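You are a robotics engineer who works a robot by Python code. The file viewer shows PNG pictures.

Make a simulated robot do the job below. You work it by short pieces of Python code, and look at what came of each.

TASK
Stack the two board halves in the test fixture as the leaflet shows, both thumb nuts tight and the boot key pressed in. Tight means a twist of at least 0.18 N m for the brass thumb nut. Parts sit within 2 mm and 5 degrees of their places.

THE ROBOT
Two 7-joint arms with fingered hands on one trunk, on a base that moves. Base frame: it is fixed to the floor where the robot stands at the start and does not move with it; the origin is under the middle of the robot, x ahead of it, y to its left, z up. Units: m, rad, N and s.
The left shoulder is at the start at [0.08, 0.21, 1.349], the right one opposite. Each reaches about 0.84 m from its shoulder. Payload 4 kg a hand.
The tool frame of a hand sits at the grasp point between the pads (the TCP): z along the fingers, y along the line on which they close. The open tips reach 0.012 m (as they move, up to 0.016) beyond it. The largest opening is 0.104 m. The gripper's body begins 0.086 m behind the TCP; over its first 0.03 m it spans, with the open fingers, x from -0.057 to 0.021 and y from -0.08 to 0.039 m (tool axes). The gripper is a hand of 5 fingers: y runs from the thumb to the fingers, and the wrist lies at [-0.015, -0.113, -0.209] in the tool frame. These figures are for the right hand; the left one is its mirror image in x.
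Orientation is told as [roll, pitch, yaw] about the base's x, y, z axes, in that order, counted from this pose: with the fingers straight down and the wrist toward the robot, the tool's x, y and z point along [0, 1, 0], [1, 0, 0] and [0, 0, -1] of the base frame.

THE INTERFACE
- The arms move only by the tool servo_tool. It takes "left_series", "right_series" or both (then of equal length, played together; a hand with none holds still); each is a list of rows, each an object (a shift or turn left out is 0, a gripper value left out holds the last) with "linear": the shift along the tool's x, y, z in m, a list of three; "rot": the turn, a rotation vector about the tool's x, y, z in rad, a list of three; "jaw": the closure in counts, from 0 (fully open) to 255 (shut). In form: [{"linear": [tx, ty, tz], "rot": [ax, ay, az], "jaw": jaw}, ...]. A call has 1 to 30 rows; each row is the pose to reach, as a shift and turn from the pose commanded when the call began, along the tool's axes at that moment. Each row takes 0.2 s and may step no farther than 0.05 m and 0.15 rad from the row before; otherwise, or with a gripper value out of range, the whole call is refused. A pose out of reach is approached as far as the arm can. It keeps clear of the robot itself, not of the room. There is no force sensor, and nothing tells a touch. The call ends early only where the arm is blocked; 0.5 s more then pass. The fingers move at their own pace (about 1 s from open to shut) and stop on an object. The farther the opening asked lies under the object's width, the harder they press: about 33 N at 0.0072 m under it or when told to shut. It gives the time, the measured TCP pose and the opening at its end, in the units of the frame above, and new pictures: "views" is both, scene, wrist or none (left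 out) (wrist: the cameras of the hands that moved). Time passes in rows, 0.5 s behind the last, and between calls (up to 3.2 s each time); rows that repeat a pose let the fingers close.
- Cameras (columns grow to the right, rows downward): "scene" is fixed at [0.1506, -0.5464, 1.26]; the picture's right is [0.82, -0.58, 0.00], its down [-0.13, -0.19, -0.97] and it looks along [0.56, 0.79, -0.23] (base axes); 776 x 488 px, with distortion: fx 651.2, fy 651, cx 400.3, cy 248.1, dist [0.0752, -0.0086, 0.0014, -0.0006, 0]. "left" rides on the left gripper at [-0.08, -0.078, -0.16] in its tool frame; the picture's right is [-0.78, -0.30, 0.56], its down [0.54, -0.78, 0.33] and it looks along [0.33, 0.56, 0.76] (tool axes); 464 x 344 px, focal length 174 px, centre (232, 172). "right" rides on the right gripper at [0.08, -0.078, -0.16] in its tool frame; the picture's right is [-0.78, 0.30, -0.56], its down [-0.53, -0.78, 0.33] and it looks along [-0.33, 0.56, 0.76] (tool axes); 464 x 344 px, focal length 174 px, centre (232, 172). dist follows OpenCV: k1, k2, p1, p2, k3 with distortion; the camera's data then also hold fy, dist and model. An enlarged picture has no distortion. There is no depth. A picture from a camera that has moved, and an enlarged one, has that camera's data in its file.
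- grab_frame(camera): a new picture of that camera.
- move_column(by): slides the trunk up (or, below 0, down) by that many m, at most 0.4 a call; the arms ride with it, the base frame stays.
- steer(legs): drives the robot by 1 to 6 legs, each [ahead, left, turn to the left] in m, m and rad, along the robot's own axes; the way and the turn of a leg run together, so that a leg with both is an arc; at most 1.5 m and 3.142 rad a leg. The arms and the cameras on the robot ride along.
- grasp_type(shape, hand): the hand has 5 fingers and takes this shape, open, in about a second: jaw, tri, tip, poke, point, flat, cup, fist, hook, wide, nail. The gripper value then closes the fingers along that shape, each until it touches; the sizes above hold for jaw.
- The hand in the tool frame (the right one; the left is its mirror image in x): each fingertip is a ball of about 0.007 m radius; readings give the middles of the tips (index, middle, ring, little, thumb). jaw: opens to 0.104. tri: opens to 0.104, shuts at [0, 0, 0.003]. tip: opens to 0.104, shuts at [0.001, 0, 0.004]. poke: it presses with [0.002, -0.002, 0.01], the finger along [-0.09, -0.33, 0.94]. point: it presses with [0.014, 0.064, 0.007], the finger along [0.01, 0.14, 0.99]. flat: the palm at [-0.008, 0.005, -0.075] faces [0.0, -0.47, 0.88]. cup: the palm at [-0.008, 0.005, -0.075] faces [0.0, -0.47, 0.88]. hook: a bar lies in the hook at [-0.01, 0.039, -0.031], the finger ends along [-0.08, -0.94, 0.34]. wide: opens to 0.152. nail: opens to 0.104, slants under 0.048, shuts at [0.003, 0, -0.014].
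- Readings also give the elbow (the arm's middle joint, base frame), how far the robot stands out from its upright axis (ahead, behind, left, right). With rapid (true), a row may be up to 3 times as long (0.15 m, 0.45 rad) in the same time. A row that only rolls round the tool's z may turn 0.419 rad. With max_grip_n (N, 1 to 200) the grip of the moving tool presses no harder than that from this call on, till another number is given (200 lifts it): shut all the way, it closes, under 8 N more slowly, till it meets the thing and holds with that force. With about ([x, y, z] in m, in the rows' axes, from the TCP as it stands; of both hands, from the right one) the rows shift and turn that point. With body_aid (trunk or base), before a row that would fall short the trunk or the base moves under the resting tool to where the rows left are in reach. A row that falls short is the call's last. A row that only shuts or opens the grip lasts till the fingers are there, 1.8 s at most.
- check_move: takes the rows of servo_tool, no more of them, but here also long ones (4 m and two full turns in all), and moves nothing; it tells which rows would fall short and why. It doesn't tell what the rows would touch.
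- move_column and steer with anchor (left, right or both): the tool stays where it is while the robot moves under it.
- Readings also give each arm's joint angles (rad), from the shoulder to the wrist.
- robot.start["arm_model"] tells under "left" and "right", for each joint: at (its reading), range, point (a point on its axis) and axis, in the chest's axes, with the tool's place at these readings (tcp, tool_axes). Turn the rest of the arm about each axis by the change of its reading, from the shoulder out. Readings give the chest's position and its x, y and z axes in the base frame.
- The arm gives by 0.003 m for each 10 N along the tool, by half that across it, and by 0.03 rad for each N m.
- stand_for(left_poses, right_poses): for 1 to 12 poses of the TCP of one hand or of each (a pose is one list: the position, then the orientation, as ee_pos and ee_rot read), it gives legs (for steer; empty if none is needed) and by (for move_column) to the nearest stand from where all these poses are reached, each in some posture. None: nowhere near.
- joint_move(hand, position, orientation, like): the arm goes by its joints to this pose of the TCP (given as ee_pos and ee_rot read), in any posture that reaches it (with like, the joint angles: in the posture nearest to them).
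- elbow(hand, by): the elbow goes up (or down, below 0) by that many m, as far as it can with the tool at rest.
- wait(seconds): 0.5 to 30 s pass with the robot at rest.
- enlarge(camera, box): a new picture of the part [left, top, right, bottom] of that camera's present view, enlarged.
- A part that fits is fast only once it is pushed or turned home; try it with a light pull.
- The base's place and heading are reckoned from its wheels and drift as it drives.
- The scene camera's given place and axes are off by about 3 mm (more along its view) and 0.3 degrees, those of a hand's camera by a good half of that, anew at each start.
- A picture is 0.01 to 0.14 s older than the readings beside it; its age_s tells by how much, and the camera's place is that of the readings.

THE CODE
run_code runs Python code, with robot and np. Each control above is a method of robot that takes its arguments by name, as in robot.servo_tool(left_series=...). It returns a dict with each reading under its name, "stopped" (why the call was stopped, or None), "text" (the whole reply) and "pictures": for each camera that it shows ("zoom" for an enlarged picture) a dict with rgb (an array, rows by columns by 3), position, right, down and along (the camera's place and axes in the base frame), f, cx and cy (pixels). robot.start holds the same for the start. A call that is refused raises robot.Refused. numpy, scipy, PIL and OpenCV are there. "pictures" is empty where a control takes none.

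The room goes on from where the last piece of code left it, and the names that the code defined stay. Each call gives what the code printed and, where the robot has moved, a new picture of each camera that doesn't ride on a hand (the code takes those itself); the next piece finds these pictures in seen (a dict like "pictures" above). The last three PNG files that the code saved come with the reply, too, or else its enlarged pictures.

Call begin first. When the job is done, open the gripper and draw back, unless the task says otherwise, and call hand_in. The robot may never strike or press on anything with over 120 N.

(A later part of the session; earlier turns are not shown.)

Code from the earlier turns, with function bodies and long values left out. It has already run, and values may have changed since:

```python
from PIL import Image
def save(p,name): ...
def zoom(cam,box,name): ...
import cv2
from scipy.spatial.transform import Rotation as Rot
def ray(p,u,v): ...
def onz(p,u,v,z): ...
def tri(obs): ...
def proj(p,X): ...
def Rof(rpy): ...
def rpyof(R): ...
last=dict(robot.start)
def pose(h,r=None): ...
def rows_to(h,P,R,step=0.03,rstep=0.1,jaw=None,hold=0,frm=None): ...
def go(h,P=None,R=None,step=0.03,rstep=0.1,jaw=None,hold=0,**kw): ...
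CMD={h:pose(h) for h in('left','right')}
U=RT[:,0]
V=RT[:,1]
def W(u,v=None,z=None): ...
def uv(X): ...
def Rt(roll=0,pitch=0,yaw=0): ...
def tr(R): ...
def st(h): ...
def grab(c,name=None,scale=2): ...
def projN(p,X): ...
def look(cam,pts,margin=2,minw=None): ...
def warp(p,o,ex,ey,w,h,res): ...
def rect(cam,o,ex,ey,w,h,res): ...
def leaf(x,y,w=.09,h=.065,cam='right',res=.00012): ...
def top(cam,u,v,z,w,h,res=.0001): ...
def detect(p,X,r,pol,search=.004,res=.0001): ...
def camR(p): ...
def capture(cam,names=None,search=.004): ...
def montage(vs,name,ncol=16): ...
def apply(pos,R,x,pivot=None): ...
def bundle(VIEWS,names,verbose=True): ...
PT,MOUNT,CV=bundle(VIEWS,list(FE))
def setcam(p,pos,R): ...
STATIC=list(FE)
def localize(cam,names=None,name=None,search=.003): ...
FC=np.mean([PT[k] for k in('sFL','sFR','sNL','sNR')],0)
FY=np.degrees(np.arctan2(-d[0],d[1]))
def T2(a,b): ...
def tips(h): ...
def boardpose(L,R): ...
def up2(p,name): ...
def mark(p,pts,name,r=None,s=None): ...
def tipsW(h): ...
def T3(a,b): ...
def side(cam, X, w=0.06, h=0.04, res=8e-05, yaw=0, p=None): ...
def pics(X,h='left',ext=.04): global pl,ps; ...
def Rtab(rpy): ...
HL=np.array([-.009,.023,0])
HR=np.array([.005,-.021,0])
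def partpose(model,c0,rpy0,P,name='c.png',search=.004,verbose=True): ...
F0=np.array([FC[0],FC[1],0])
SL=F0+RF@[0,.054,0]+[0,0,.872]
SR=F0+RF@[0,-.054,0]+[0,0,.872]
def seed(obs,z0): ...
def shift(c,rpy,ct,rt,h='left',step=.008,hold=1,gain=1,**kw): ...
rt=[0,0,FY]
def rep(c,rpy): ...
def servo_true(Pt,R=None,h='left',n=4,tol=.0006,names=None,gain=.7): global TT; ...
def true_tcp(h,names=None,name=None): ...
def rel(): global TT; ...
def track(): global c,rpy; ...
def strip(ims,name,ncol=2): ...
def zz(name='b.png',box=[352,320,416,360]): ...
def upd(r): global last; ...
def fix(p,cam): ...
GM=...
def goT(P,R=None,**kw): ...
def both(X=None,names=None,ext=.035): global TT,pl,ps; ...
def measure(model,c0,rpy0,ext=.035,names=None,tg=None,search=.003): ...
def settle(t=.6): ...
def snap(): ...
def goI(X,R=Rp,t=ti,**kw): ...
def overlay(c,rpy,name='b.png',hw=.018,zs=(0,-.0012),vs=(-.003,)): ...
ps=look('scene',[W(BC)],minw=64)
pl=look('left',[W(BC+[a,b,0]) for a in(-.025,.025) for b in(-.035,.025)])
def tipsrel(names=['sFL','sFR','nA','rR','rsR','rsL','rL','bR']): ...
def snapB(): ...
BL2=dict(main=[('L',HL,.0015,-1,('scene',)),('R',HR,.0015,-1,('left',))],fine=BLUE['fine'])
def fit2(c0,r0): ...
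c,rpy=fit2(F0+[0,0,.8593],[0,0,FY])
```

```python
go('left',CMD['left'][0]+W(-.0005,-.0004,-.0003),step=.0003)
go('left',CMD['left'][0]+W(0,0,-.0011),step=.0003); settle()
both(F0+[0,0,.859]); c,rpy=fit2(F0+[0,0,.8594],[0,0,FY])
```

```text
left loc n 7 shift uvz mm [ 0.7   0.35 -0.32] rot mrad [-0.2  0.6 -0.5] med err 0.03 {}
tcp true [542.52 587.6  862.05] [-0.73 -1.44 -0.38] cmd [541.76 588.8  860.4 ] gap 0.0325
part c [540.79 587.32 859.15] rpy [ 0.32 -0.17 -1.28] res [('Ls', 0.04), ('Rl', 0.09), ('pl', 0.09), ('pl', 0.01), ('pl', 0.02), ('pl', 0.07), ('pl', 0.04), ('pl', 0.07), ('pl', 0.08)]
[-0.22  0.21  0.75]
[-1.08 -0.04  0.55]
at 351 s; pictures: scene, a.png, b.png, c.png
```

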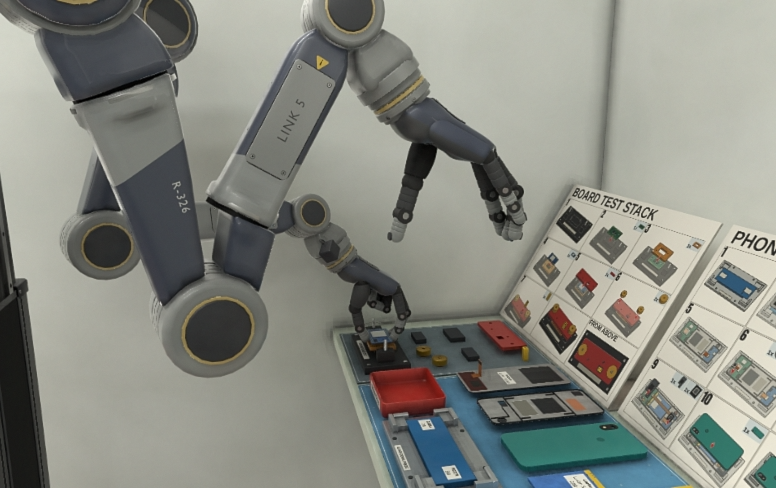

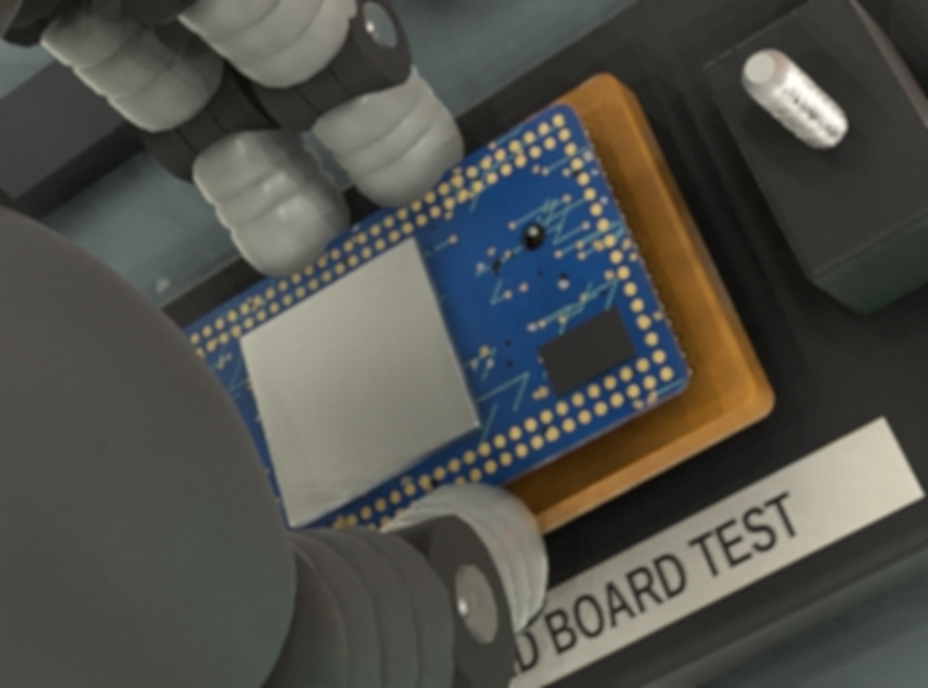

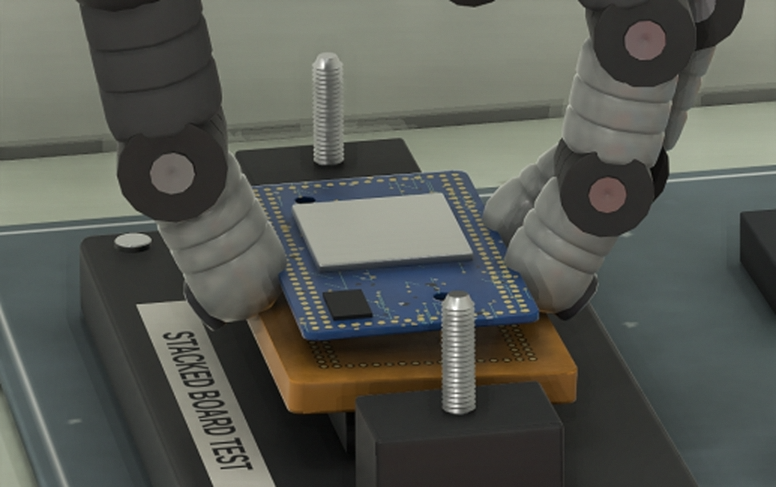

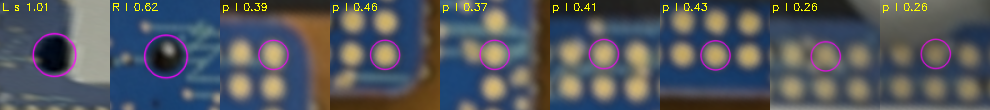

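```python
P_,R_=CMD['left']
go('left',P_+W(.0006,0,.0002),Rot.from_euler('z',np.radians(.4)).as_matrix()@R_,step=.0002); settle()
both(F0+[0,0,.859]); c,rpy=fit2(F0+[0,0,.8592],[0,0,FY])
```

```text
left loc n 7 shift uvz mm [ 0.63  0.36 -0.37] rot mrad [-0.   0.4 -0.5] med err 0.05 {}
tcp true [542.66 587.74 862.23] [-0.75 -1.36 -0.37] cmd [542.36 588.8  860.6 ] gap 0.0325
part c [540.85 587.46 859.28] rpy [-0.44  0.12 -1.28] res [('Ls', 0.03), ('Rl', 0.05), ('pl', 0.08), ('pl', 0.01), ('pl', 0.03), ('pl', 0.06), ('pl', 0.03), ('pl', 0.06), ('pl', 0.07)]
[-0.16  0.35  0.63]
[-1.01  0.09  0.93]
at 352 s; pictures: scene, a.png, b.png, c.png
```

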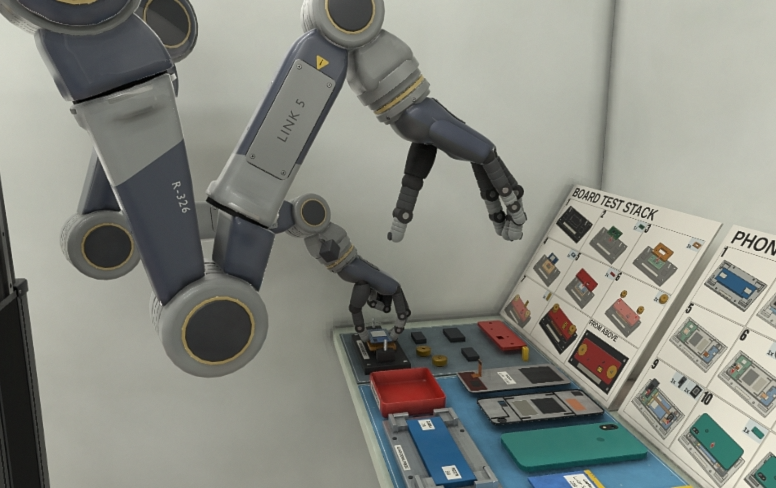

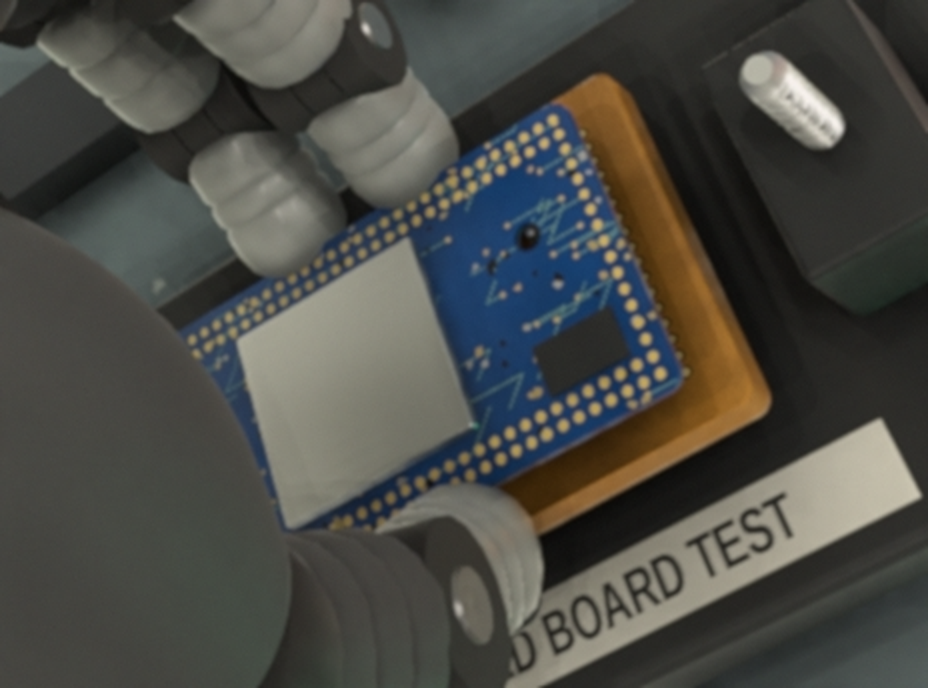

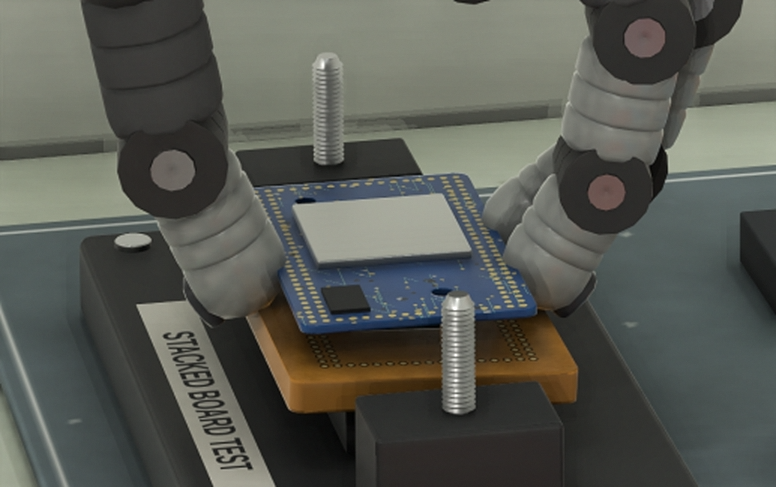

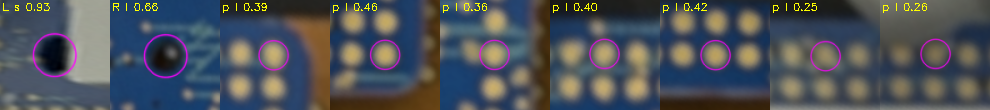

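```python
go('left',jaw=150,hold=4); i1=zz(None)['rgb']
go('left',jaw=125,hold=3); go('left',CMD['left'][0]+[0,0,.02],step=.005); settle(); i2=zz(None)['rgb']
strip([i1,i2],'c.png',1)
```

```text
at 357 s; pictures: scene, c.png
```

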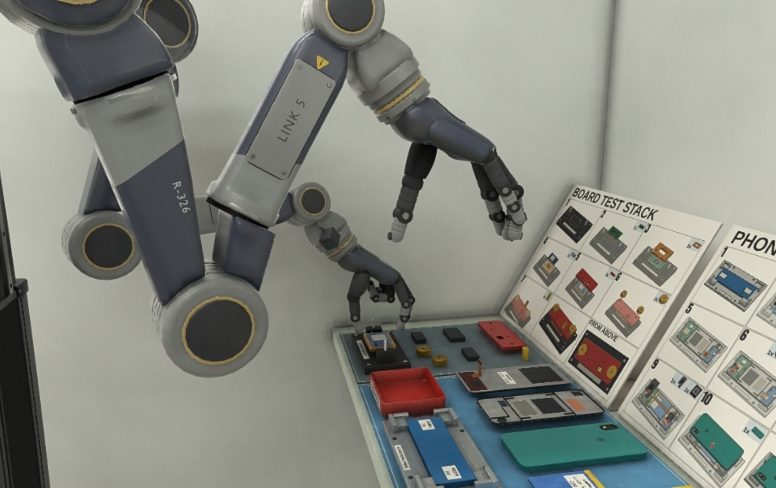

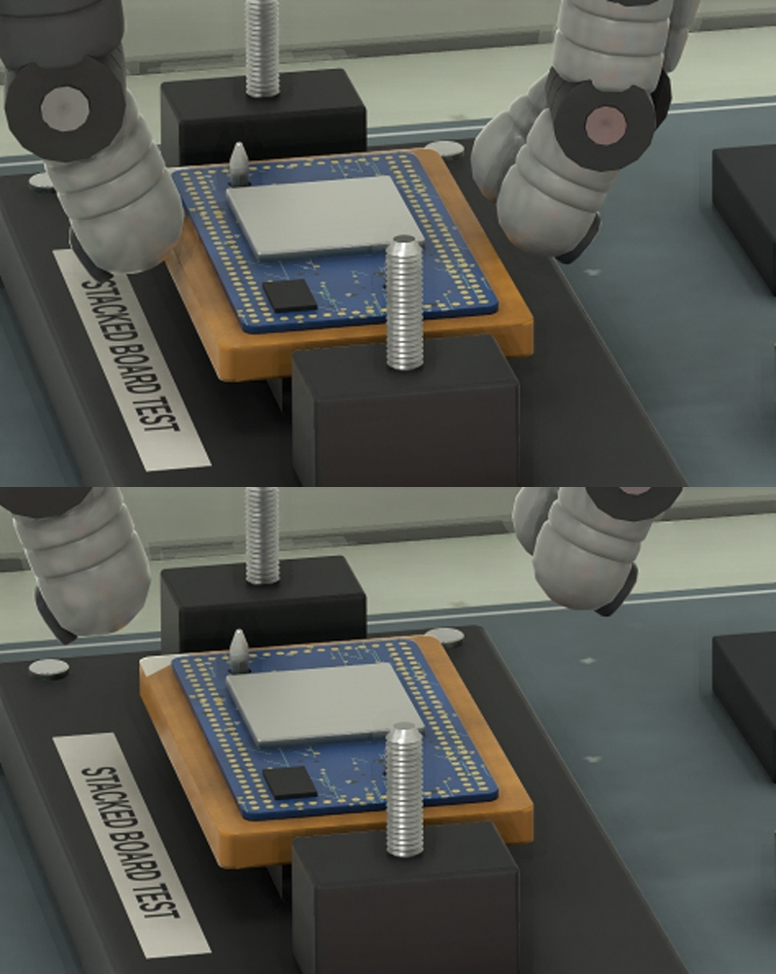

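```python
go('left',W(.575,.62,.915),Rt(),step=.015); settle()
TT=true_tcp('left',STATIC)
pl=look('left',[W(F0+[a,b,.852]) for a in(-.025,.025) for b in(-.035,.035)]); up2(pl,'a.png')
c,rpy=partpose(GM,F0+[0,0,.8522],[0,0,FY],{'left':pl},name=None)
Image.fromarray(warp(pl,W(F0+[0,0,.8532]),Rt(0,0,FY)@[-1,0,0],Rt(0,0,FY)@[0,-1,0],.08,.05,.0001)).save('b.png')
p1=look('left',[W(.783,.517,.835)]); p2=look('scene',[W(.783,.517,.835)],minw=50); strip([cv2.resize(p1['rgb'],(657,487)),p2['rgb'][:487,60:717]],'c.png')
```

```text
left loc n 9 shift uvz mm [ 0.42  0.44 -0.24] rot mrad [ 0.3 -1.2  0.3] med err 0.03 {}
part c [541.55 587.34 851.61] rpy [-0.05 -0.05 -0.16] res [('pl', 0.02), ('pl', 0.01), ('pl', 0.04), ('pl', 0.01), ('pl', 0.03), ('pl', 0.06)]
at 359 s; pictures: scene, a.png, b.png, c.png
```

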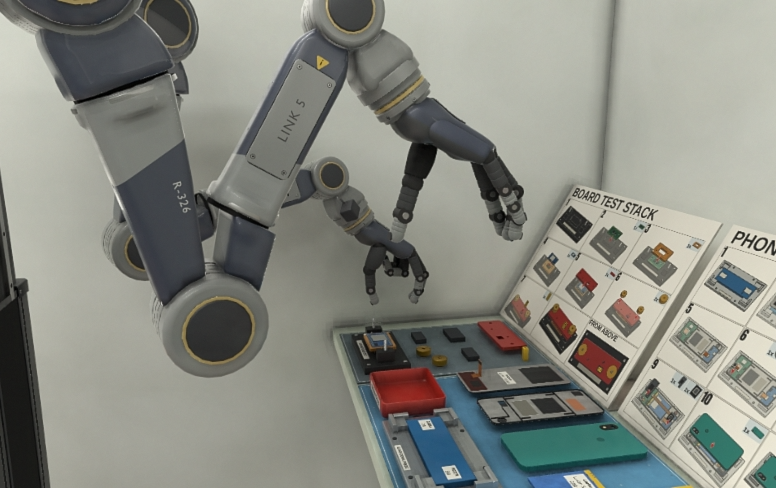

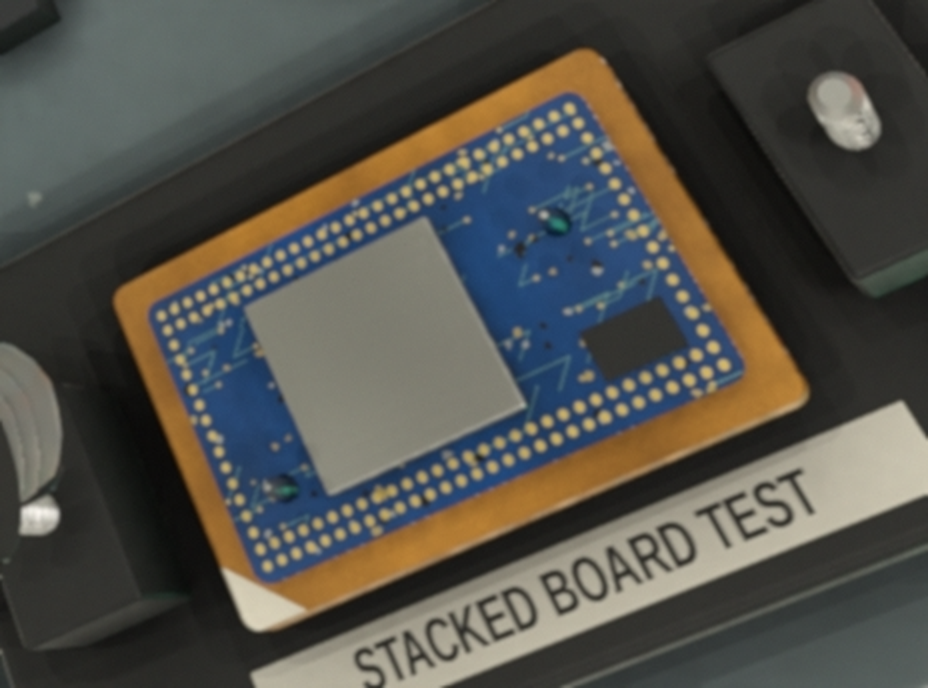

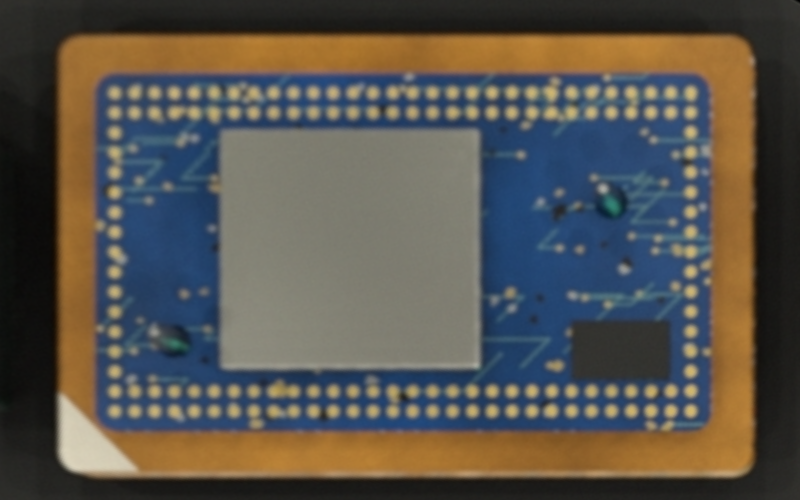

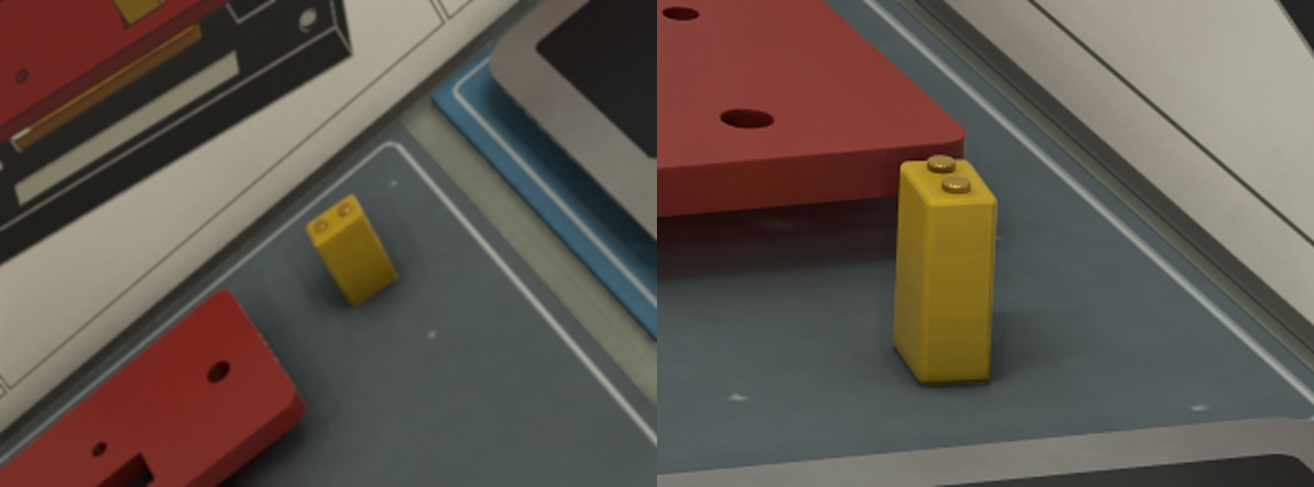

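```python
def T4(a,b):
    X,e=tri([(p1,a[0]*464/657,a[1]*344/487),(p2,b[0]-657+60,b[1])]); return (uv(X)*1000).round(2),e
print('key dot L',T4((320.5,227),(941,162)),'key dot R',T4((344.5,210),(957,184)))
print('key bottom NR',T4((397,277),(921,383)),'NL',T4((357,305),(894,349)))
for a in[(1003,78),(1150,205),(1290,325)]: print('leaflet foot',uv(onz(p2,a[0]-657+60,a[1],.822))*1000)
print('foot L',uv(onz(p1,405*464/657,120*344/487,.822))*1000, uv(onz(p1,100*464/657,362*344/487,.822))*1000)
RC=(PT['rL']+PT['rR'])/2; RY=-.2
im,p=rect('left',W(RC),-V,-U,.15,.07,.00016); Image.fromarray(im).save('a.png')
print(robot.check_move(left_series=rows_to('left',W(RC+[0,0,.002]),Rt()))['text'])
```

```text
key dot L (array([777.43, 517.23, 845.  ]), [0.21, 0.21]) key dot R (array([776.79, 511.23, 844.86]), [0.15, 0.15])
key bottom NR (array([772.74, 508.94, 823.02]), [0.2, 0.2]) NL (array([773.98, 519.31, 822.7 ]), [0.24, 0.24])
leaflet foot [819.4797 594.4506 822.    ]
leaflet foot [819.7968 553.2976 822.    ]
leaflet foot [820.1981 516.7957 822.    ]
foot L [816.022 485.685 822.   ] [819.394  577.8212 822.    ]
every row is in reach
left fingertips at the last pose, as now bent (base frame): [[0.97, 0.243, 0.836], [0.978, 0.259, 0.836], [0.946, 0.29, 0.896], [0.949, 0.3, 0.902], [0.911, 0.277, 0.837]]
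at 359 s; pictures: scene, a.png
```

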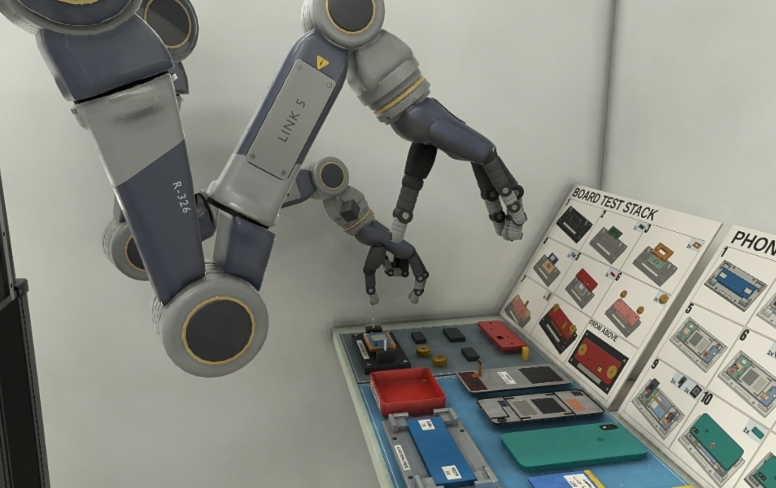

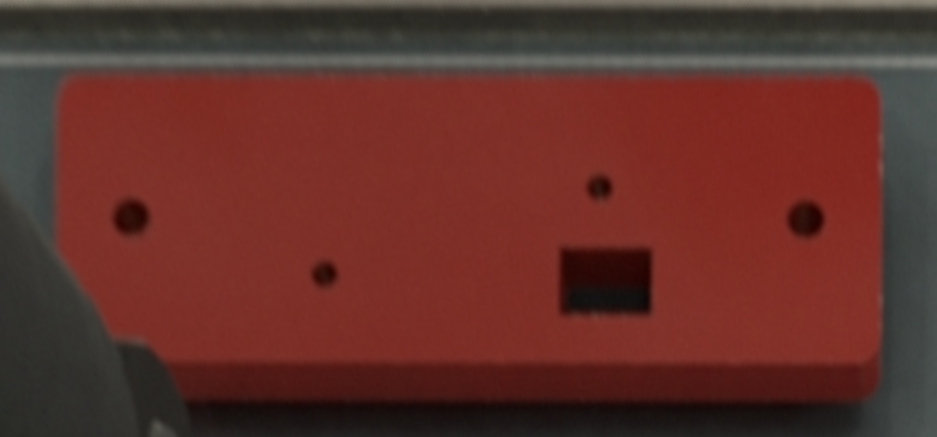

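```python
go('left',jaw=118,hold=2)
goT([RC[0]+.0005,RC[1]+.0005,.90],Rt(0,-.7,RY),step=.02)
goT([RC[0]+.0005,RC[1]+.0005,.85],step=.01)
goT([RC[0]+.0005,RC[1]+.0005,.8382],step=.003); settle(); st('left')
both(RC,['sFL','sFR','nA','nB','rR','rsR','rsL','rL'],ext=.06)
```

```text
left uvz [0.77   0.6077 0.8382] rpy [ 0.11 -0.86 -0.03] gap 0.055 elbow [0.353 0.597 1.088] q [0.335, 0.564, -0.321, 0.833, 0.258, -0.717, -0.14]
left loc n 2 shift uvz mm [ 0.9  -1.13  0.05] rot mrad [-0.4  0.1  0.9] med err 0.04 {}
tcp true [770.47 607.32 838.09] [ 0.05 -0.82 -0.03] cmd [769.09 608.33 837.6 ] gap 0.055
at 365 s; pictures: scene, a.png, b.png
```

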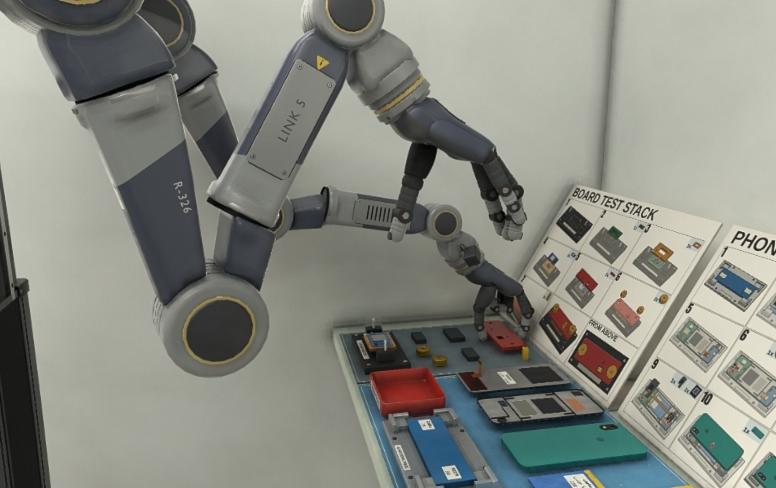

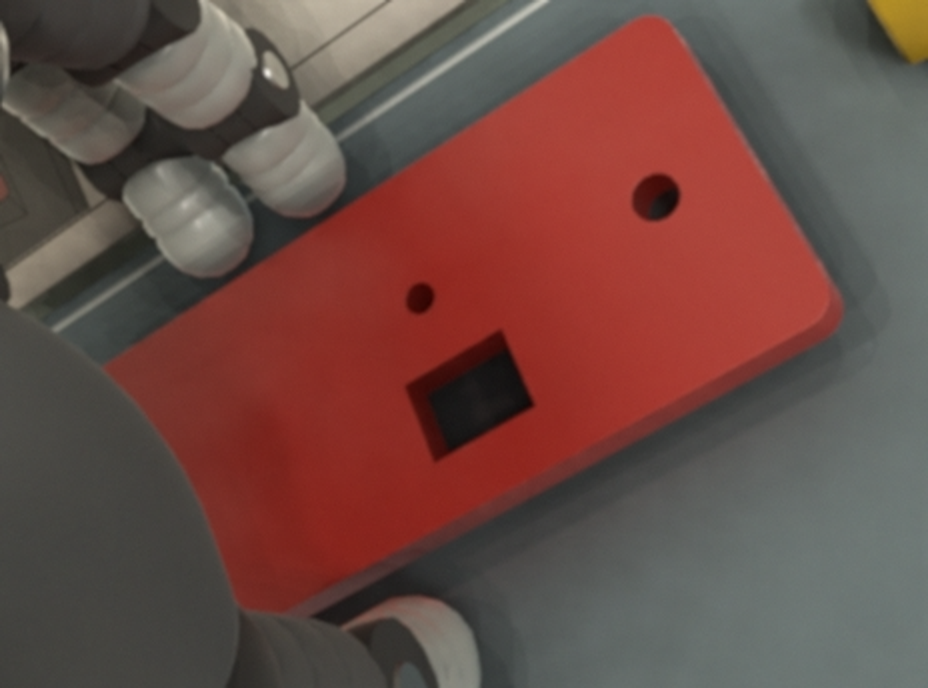

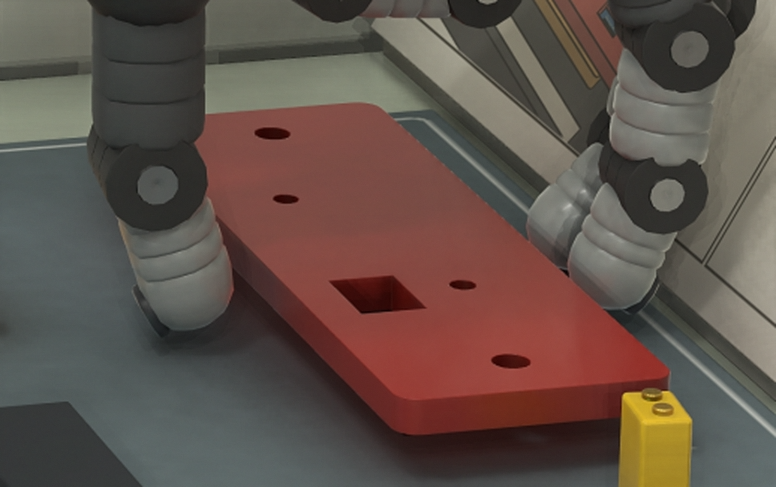

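```python
go('left',jaw=255,max_grip_n=7.5); settle(); print(last['left_finger_gap'])
ims=[look('scene',[W(RC)],minw=70)['rgb']]
go('left',CMD['left'][0]+[0,0,.006],step=.0015); settle(1); print(last['left_finger_gap'])
ims.append(look('scene',[W(RC)],minw=70)['rgb']); strip(ims,'c.png',1)
```

```text
0.0426
0.0426
at 370 s; pictures: scene, c.png
```

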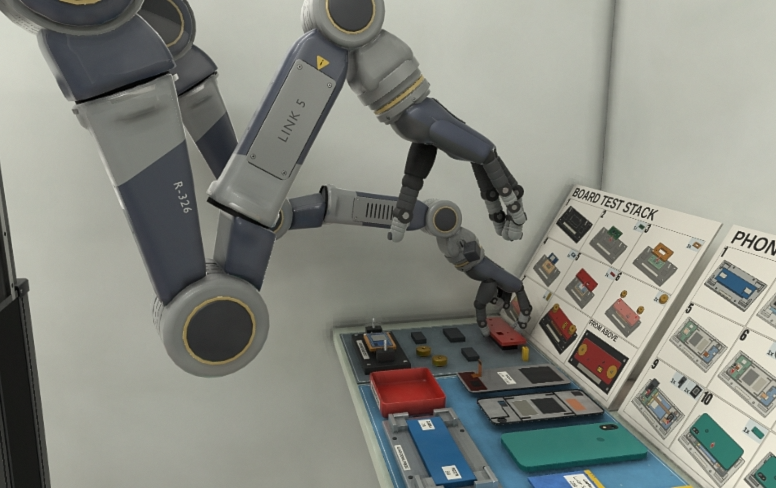

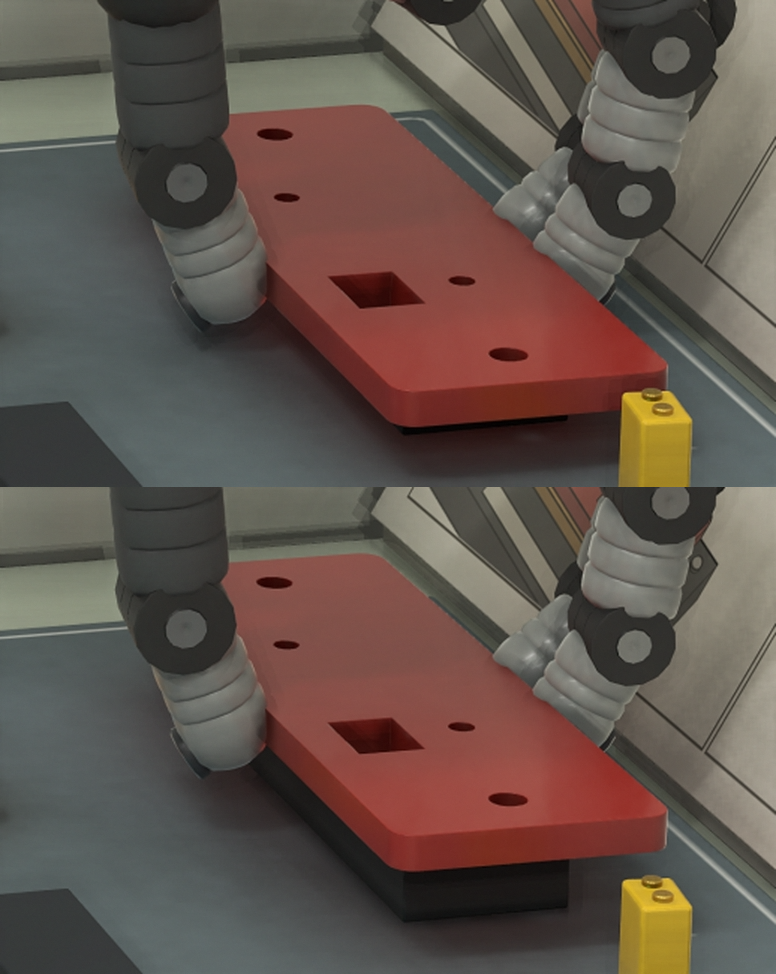

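```python
for k in('rL','rR','rsL','rsR'): STATIC.remove(k)
LN=['sFR','sNL','sNR','nA','nB']
goT([.765,.607,.875],step=.006)
goT([.70,.60,.897],step=.012)
goT([FC[0]+.002,.588,.897],step=.012)
goT([FC[0]+.002,.588,.886],step=.004); settle()
RED=dict(main=[('L',np.array([0,.054,0]),.003,-1,('scene',)),('R',np.array([0,-.054,0]),.003,-1,('scene','left')),('l',HL,.002,-1,('scene',)),('r',HR,.002,-1,('scene','left'))])
def mred(c0,r0,search=.004):
    both(c0,LN,ext=.065)
    c,rpy=partpose(RED,c0,r0,{'left':pl,'scene':ps},search=search)
    for x,D in(([0,.054,-.006],SL),([0,-.054,-.006],SR)): print('hole bottom - stud tip',((c+Rtab(rpy)@x-D)*1000).round(2))
    return c,rpy
c,rpy=mred(F0+[0,0,.8845],[-.5,0,FY])
```

```text
left loc n 5 shift uvz mm [-0.91  0.09  0.08] rot mrad [ 0.1 -0.6 -0.1] med err 0.02 {}
tcp true [543.16 587.87 885.87] [ 0.18 -0.87 -0.07] cmd [542.56 589.2  885.4 ] gap 0.04
part c [542.13 587.47 884.72] rpy [ 0.61  0.34 -0.44] res [('Ls', 0.02), ('Rl', 0.1), ('Rs', 0.07), ('ls', 0.02), ('rl', 0.07), ('rs', 0.05)]
hole bottom - stud tip [0.89 0.25 7.29]
hole bottom - stud tip [0.38 0.26 6.15]
at 379 s; pictures: scene, a.png, b.png, c.png
```

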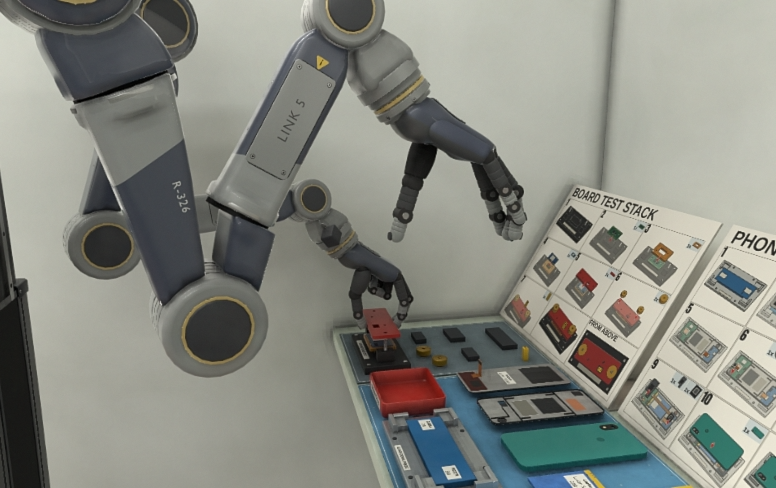

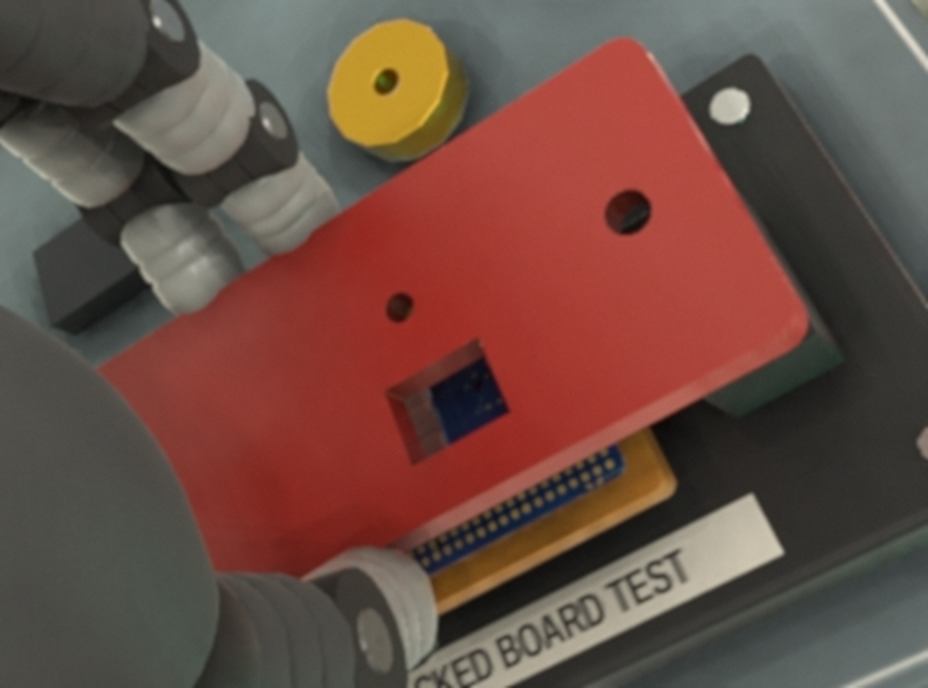

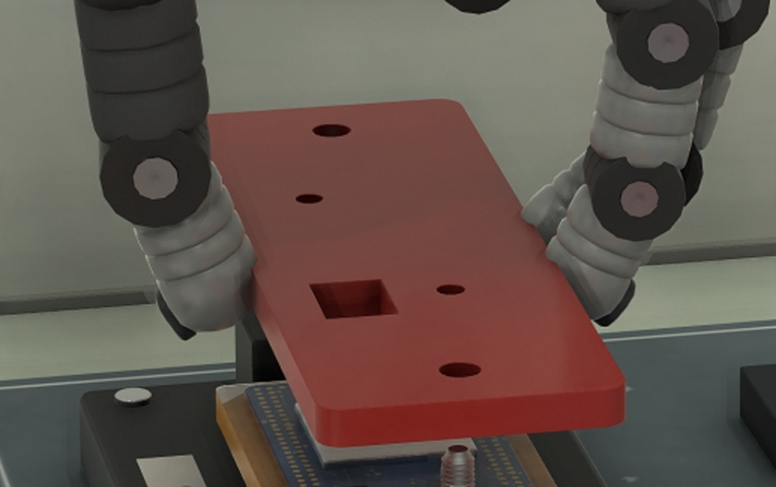

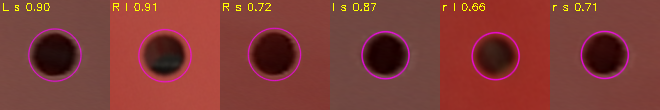

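```python
ct=F0+[0,0,.8792]; shift(c,rpy,ct,rt,step=.001); settle()
c,rpy=mred(ct,rt,.003)
```

```text
left loc n 5 shift uvz mm [ 0.78 -0.19  0.44] rot mrad [ 0.4 -1.3 -1.4] med err 0.03 {'sNL': 0.41}
tcp true [542.1  588.04 880.8 ] [-0.33 -1.11 -0.07] cmd [541.87 589.01 879.86] gap 0.04
part c [540.98 587.63 879.65] rpy [ 0.09  0.12 -0.43] res [('Ls', 0.01), ('Rl', 0.03), ('Rs', 0.03), ('ls', 0.02), ('rl', 0.04), ('rs', 0.02)]
hole bottom - stud tip [-0.24  0.36  1.74]
hole bottom - stud tip [-0.73  0.37  1.56]
at 381 s; pictures: scene, a.png, b.png, c.png
```

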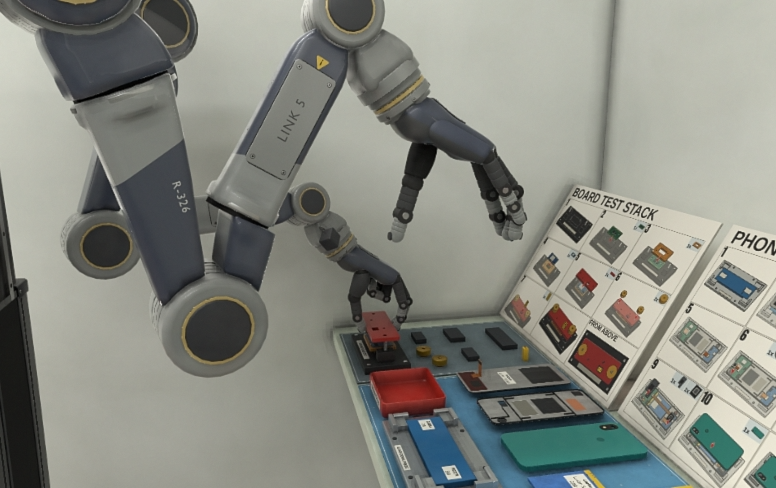

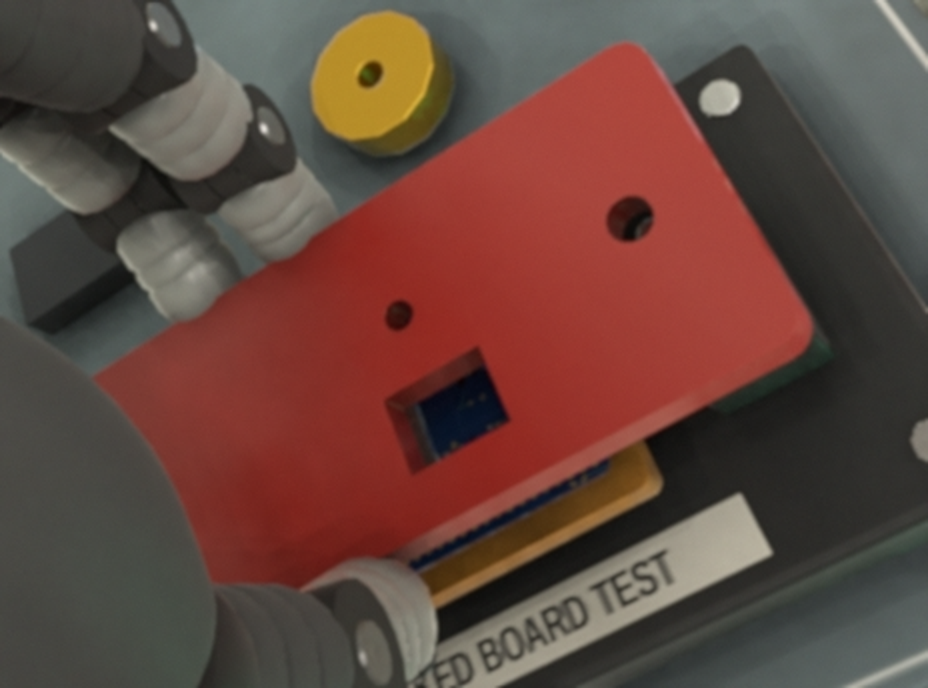

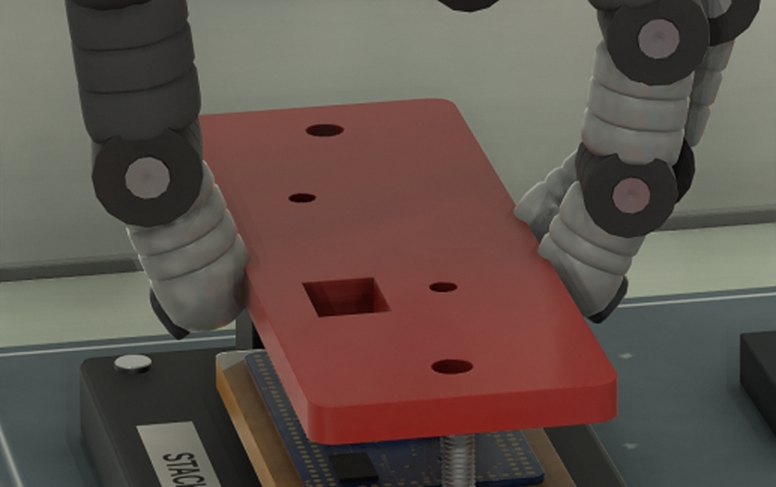

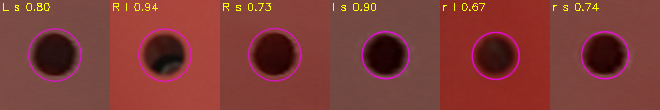

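```python
P_,R_=CMD['left']
go('left',P_+W(.0004,-.0002,-.0008),Rot.from_euler('z',np.radians(.25)).as_matrix()@R_,step=.0003)
go('left',CMD['left'][0]+W(0,0,-.004),step=.0005); settle()
RED['main'][1]=('R',np.array([0,-.054,0]),.003,-1,('scene',))
c,rpy=mred(F0+[0,0,.875],rt,.004)
```

```text
left loc n 5 shift uvz mm [ 1.86  0.27 -0.73] rot mrad [-0.2 -1.8  0.1] med err 0.06 {}
tcp true [543.39 587.59 875.74] [-0.42 -1.06  0.41] cmd [542.27 588.81 875.06] gap 0.04
part c [542.23 587.19 874.67] rpy [ 0.21  0.16 -0.1 ] res [('Ls', 0.01), ('Rs', 0.02), ('ls', 0.03), ('rl', 0.05), ('rs', 0.01)]
hole bottom - stud tip [ 0.69 -0.06 -3.13]
hole bottom - stud tip [ 0.81 -0.06 -3.53]
at 384 s; pictures: scene, a.png, b.png, c.png
```

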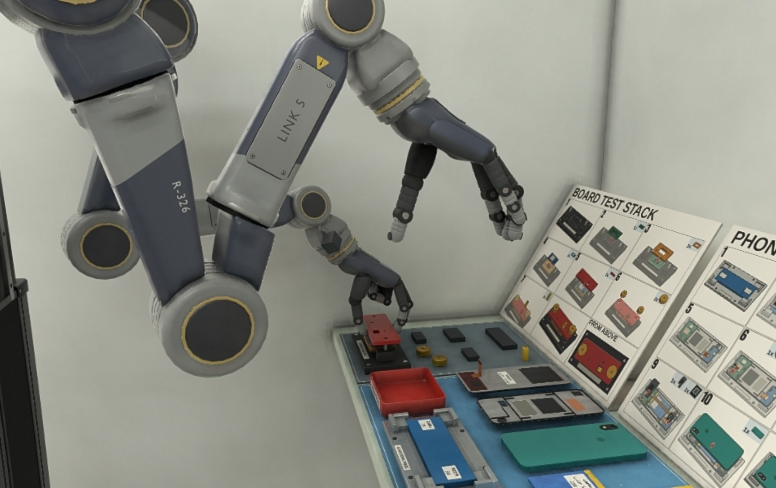

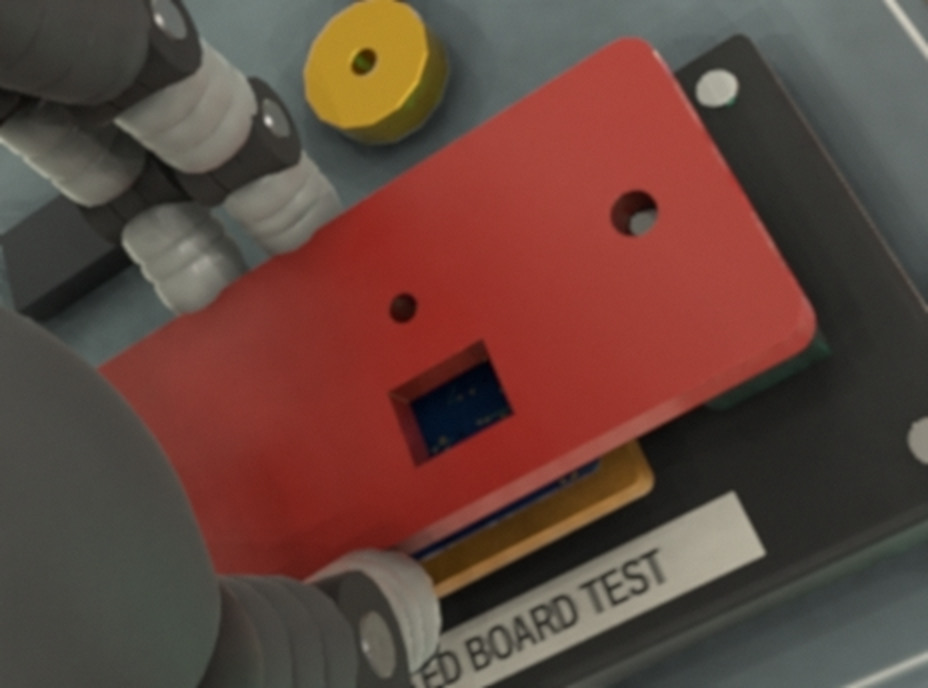

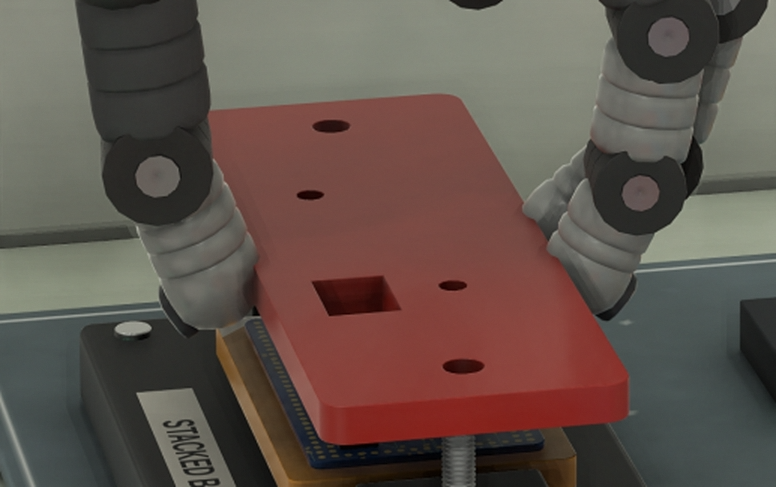

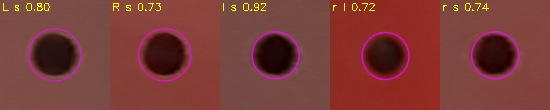

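```python
def snapF(): return zz(None,[346,314,424,363])['rgb'][40:440,100:640]
ims=[]
go('left',CMD['left'][0]+W(-.0005,0,-.003),step=.0006); ims.append(snapF())
for i in range(3):
    go('left',CMD['left'][0]+W(0,0,-.0035),step=.0007); ims.append(snapF()); print(last['left_finger_gap'])
strip(ims,'c.png')
```

```text
0.04
0.04
0.04
at 389 s; pictures: scene, c.png
```

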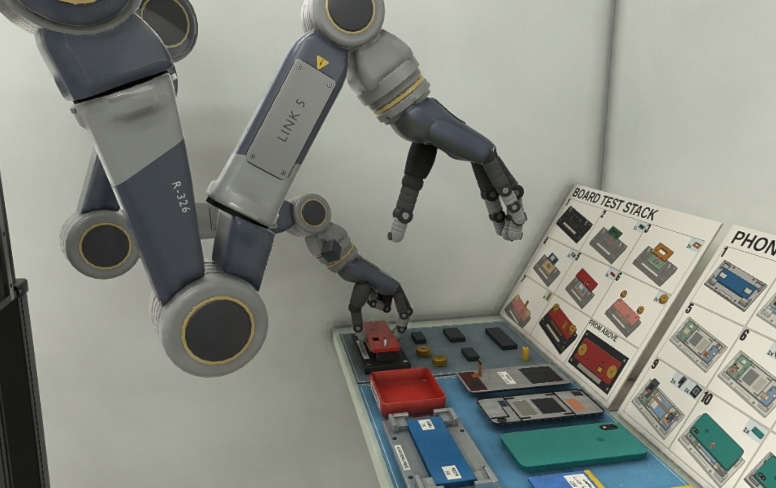

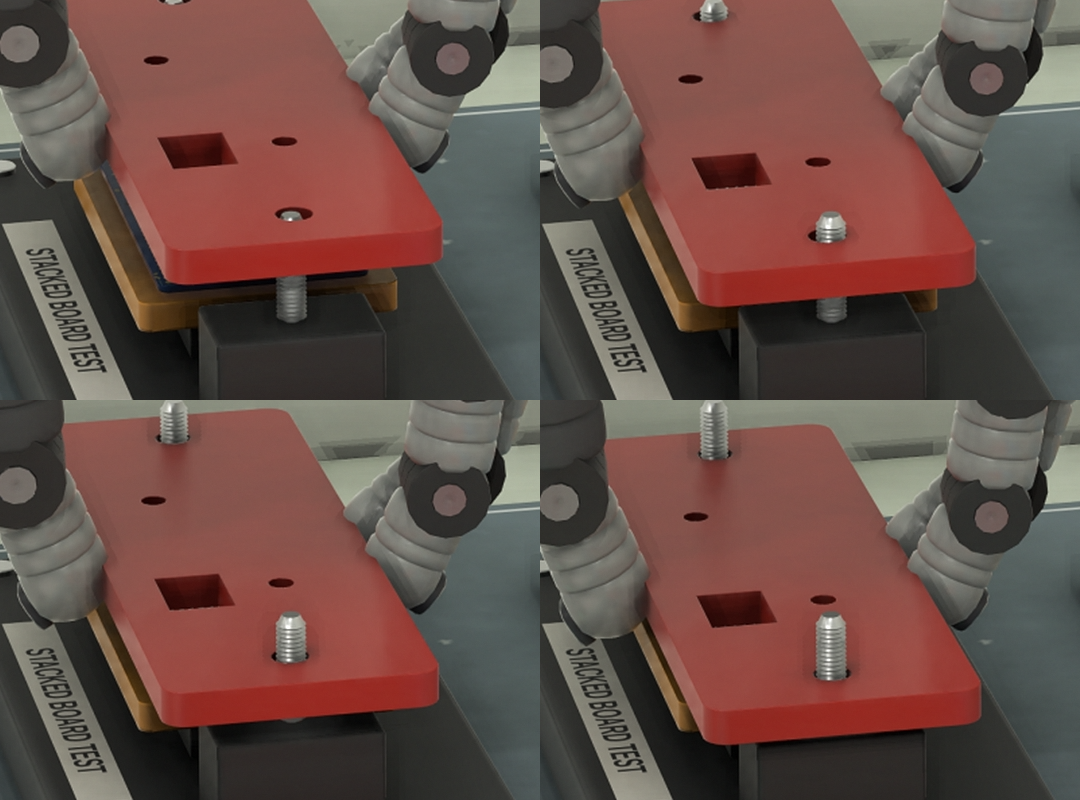

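```python
go('left',CMD['left'][0]+W(0,0,-.0016),step=.0004); settle()
go('left',jaw=112,hold=4)
go('left',CMD['left'][0]+W(0,0,.04),step=.008)
go('left',W(.565,.62,.915),Rt(),step=.015); settle()
TT=true_tcp('left',STATIC)
pl=look('left',[W(F0+[a,b,.86]) for a in(-.025,.025) for b in(-.065,.065)]); up2(pl,'a.png'); ps=zz('b.png',[346,314,424,363])
R2=dict(main=[('l',HL,.002,-1,('scene','left')),('r',HR,.002,-1,('scene','left'))])
c,rpy=partpose(R2,F0+[0,0,.8596],[0,0,FY],{'left':pl,'scene':ps},search=.003)
```

```text
left loc n 4 shift uvz mm [ 0.37 -0.85 -0.67] rot mrad [-0.   0.3 -0.4] med err 0.02 {}
part c [541.92 586.73 860.03] rpy [-0.28 -0.03 -0.25] res [('ll', 0.06), ('ls', 0.03), ('rl', 0.05), ('rs', 0.03)]
at 396 s; pictures: scene, a.png, b.png, c.png
```

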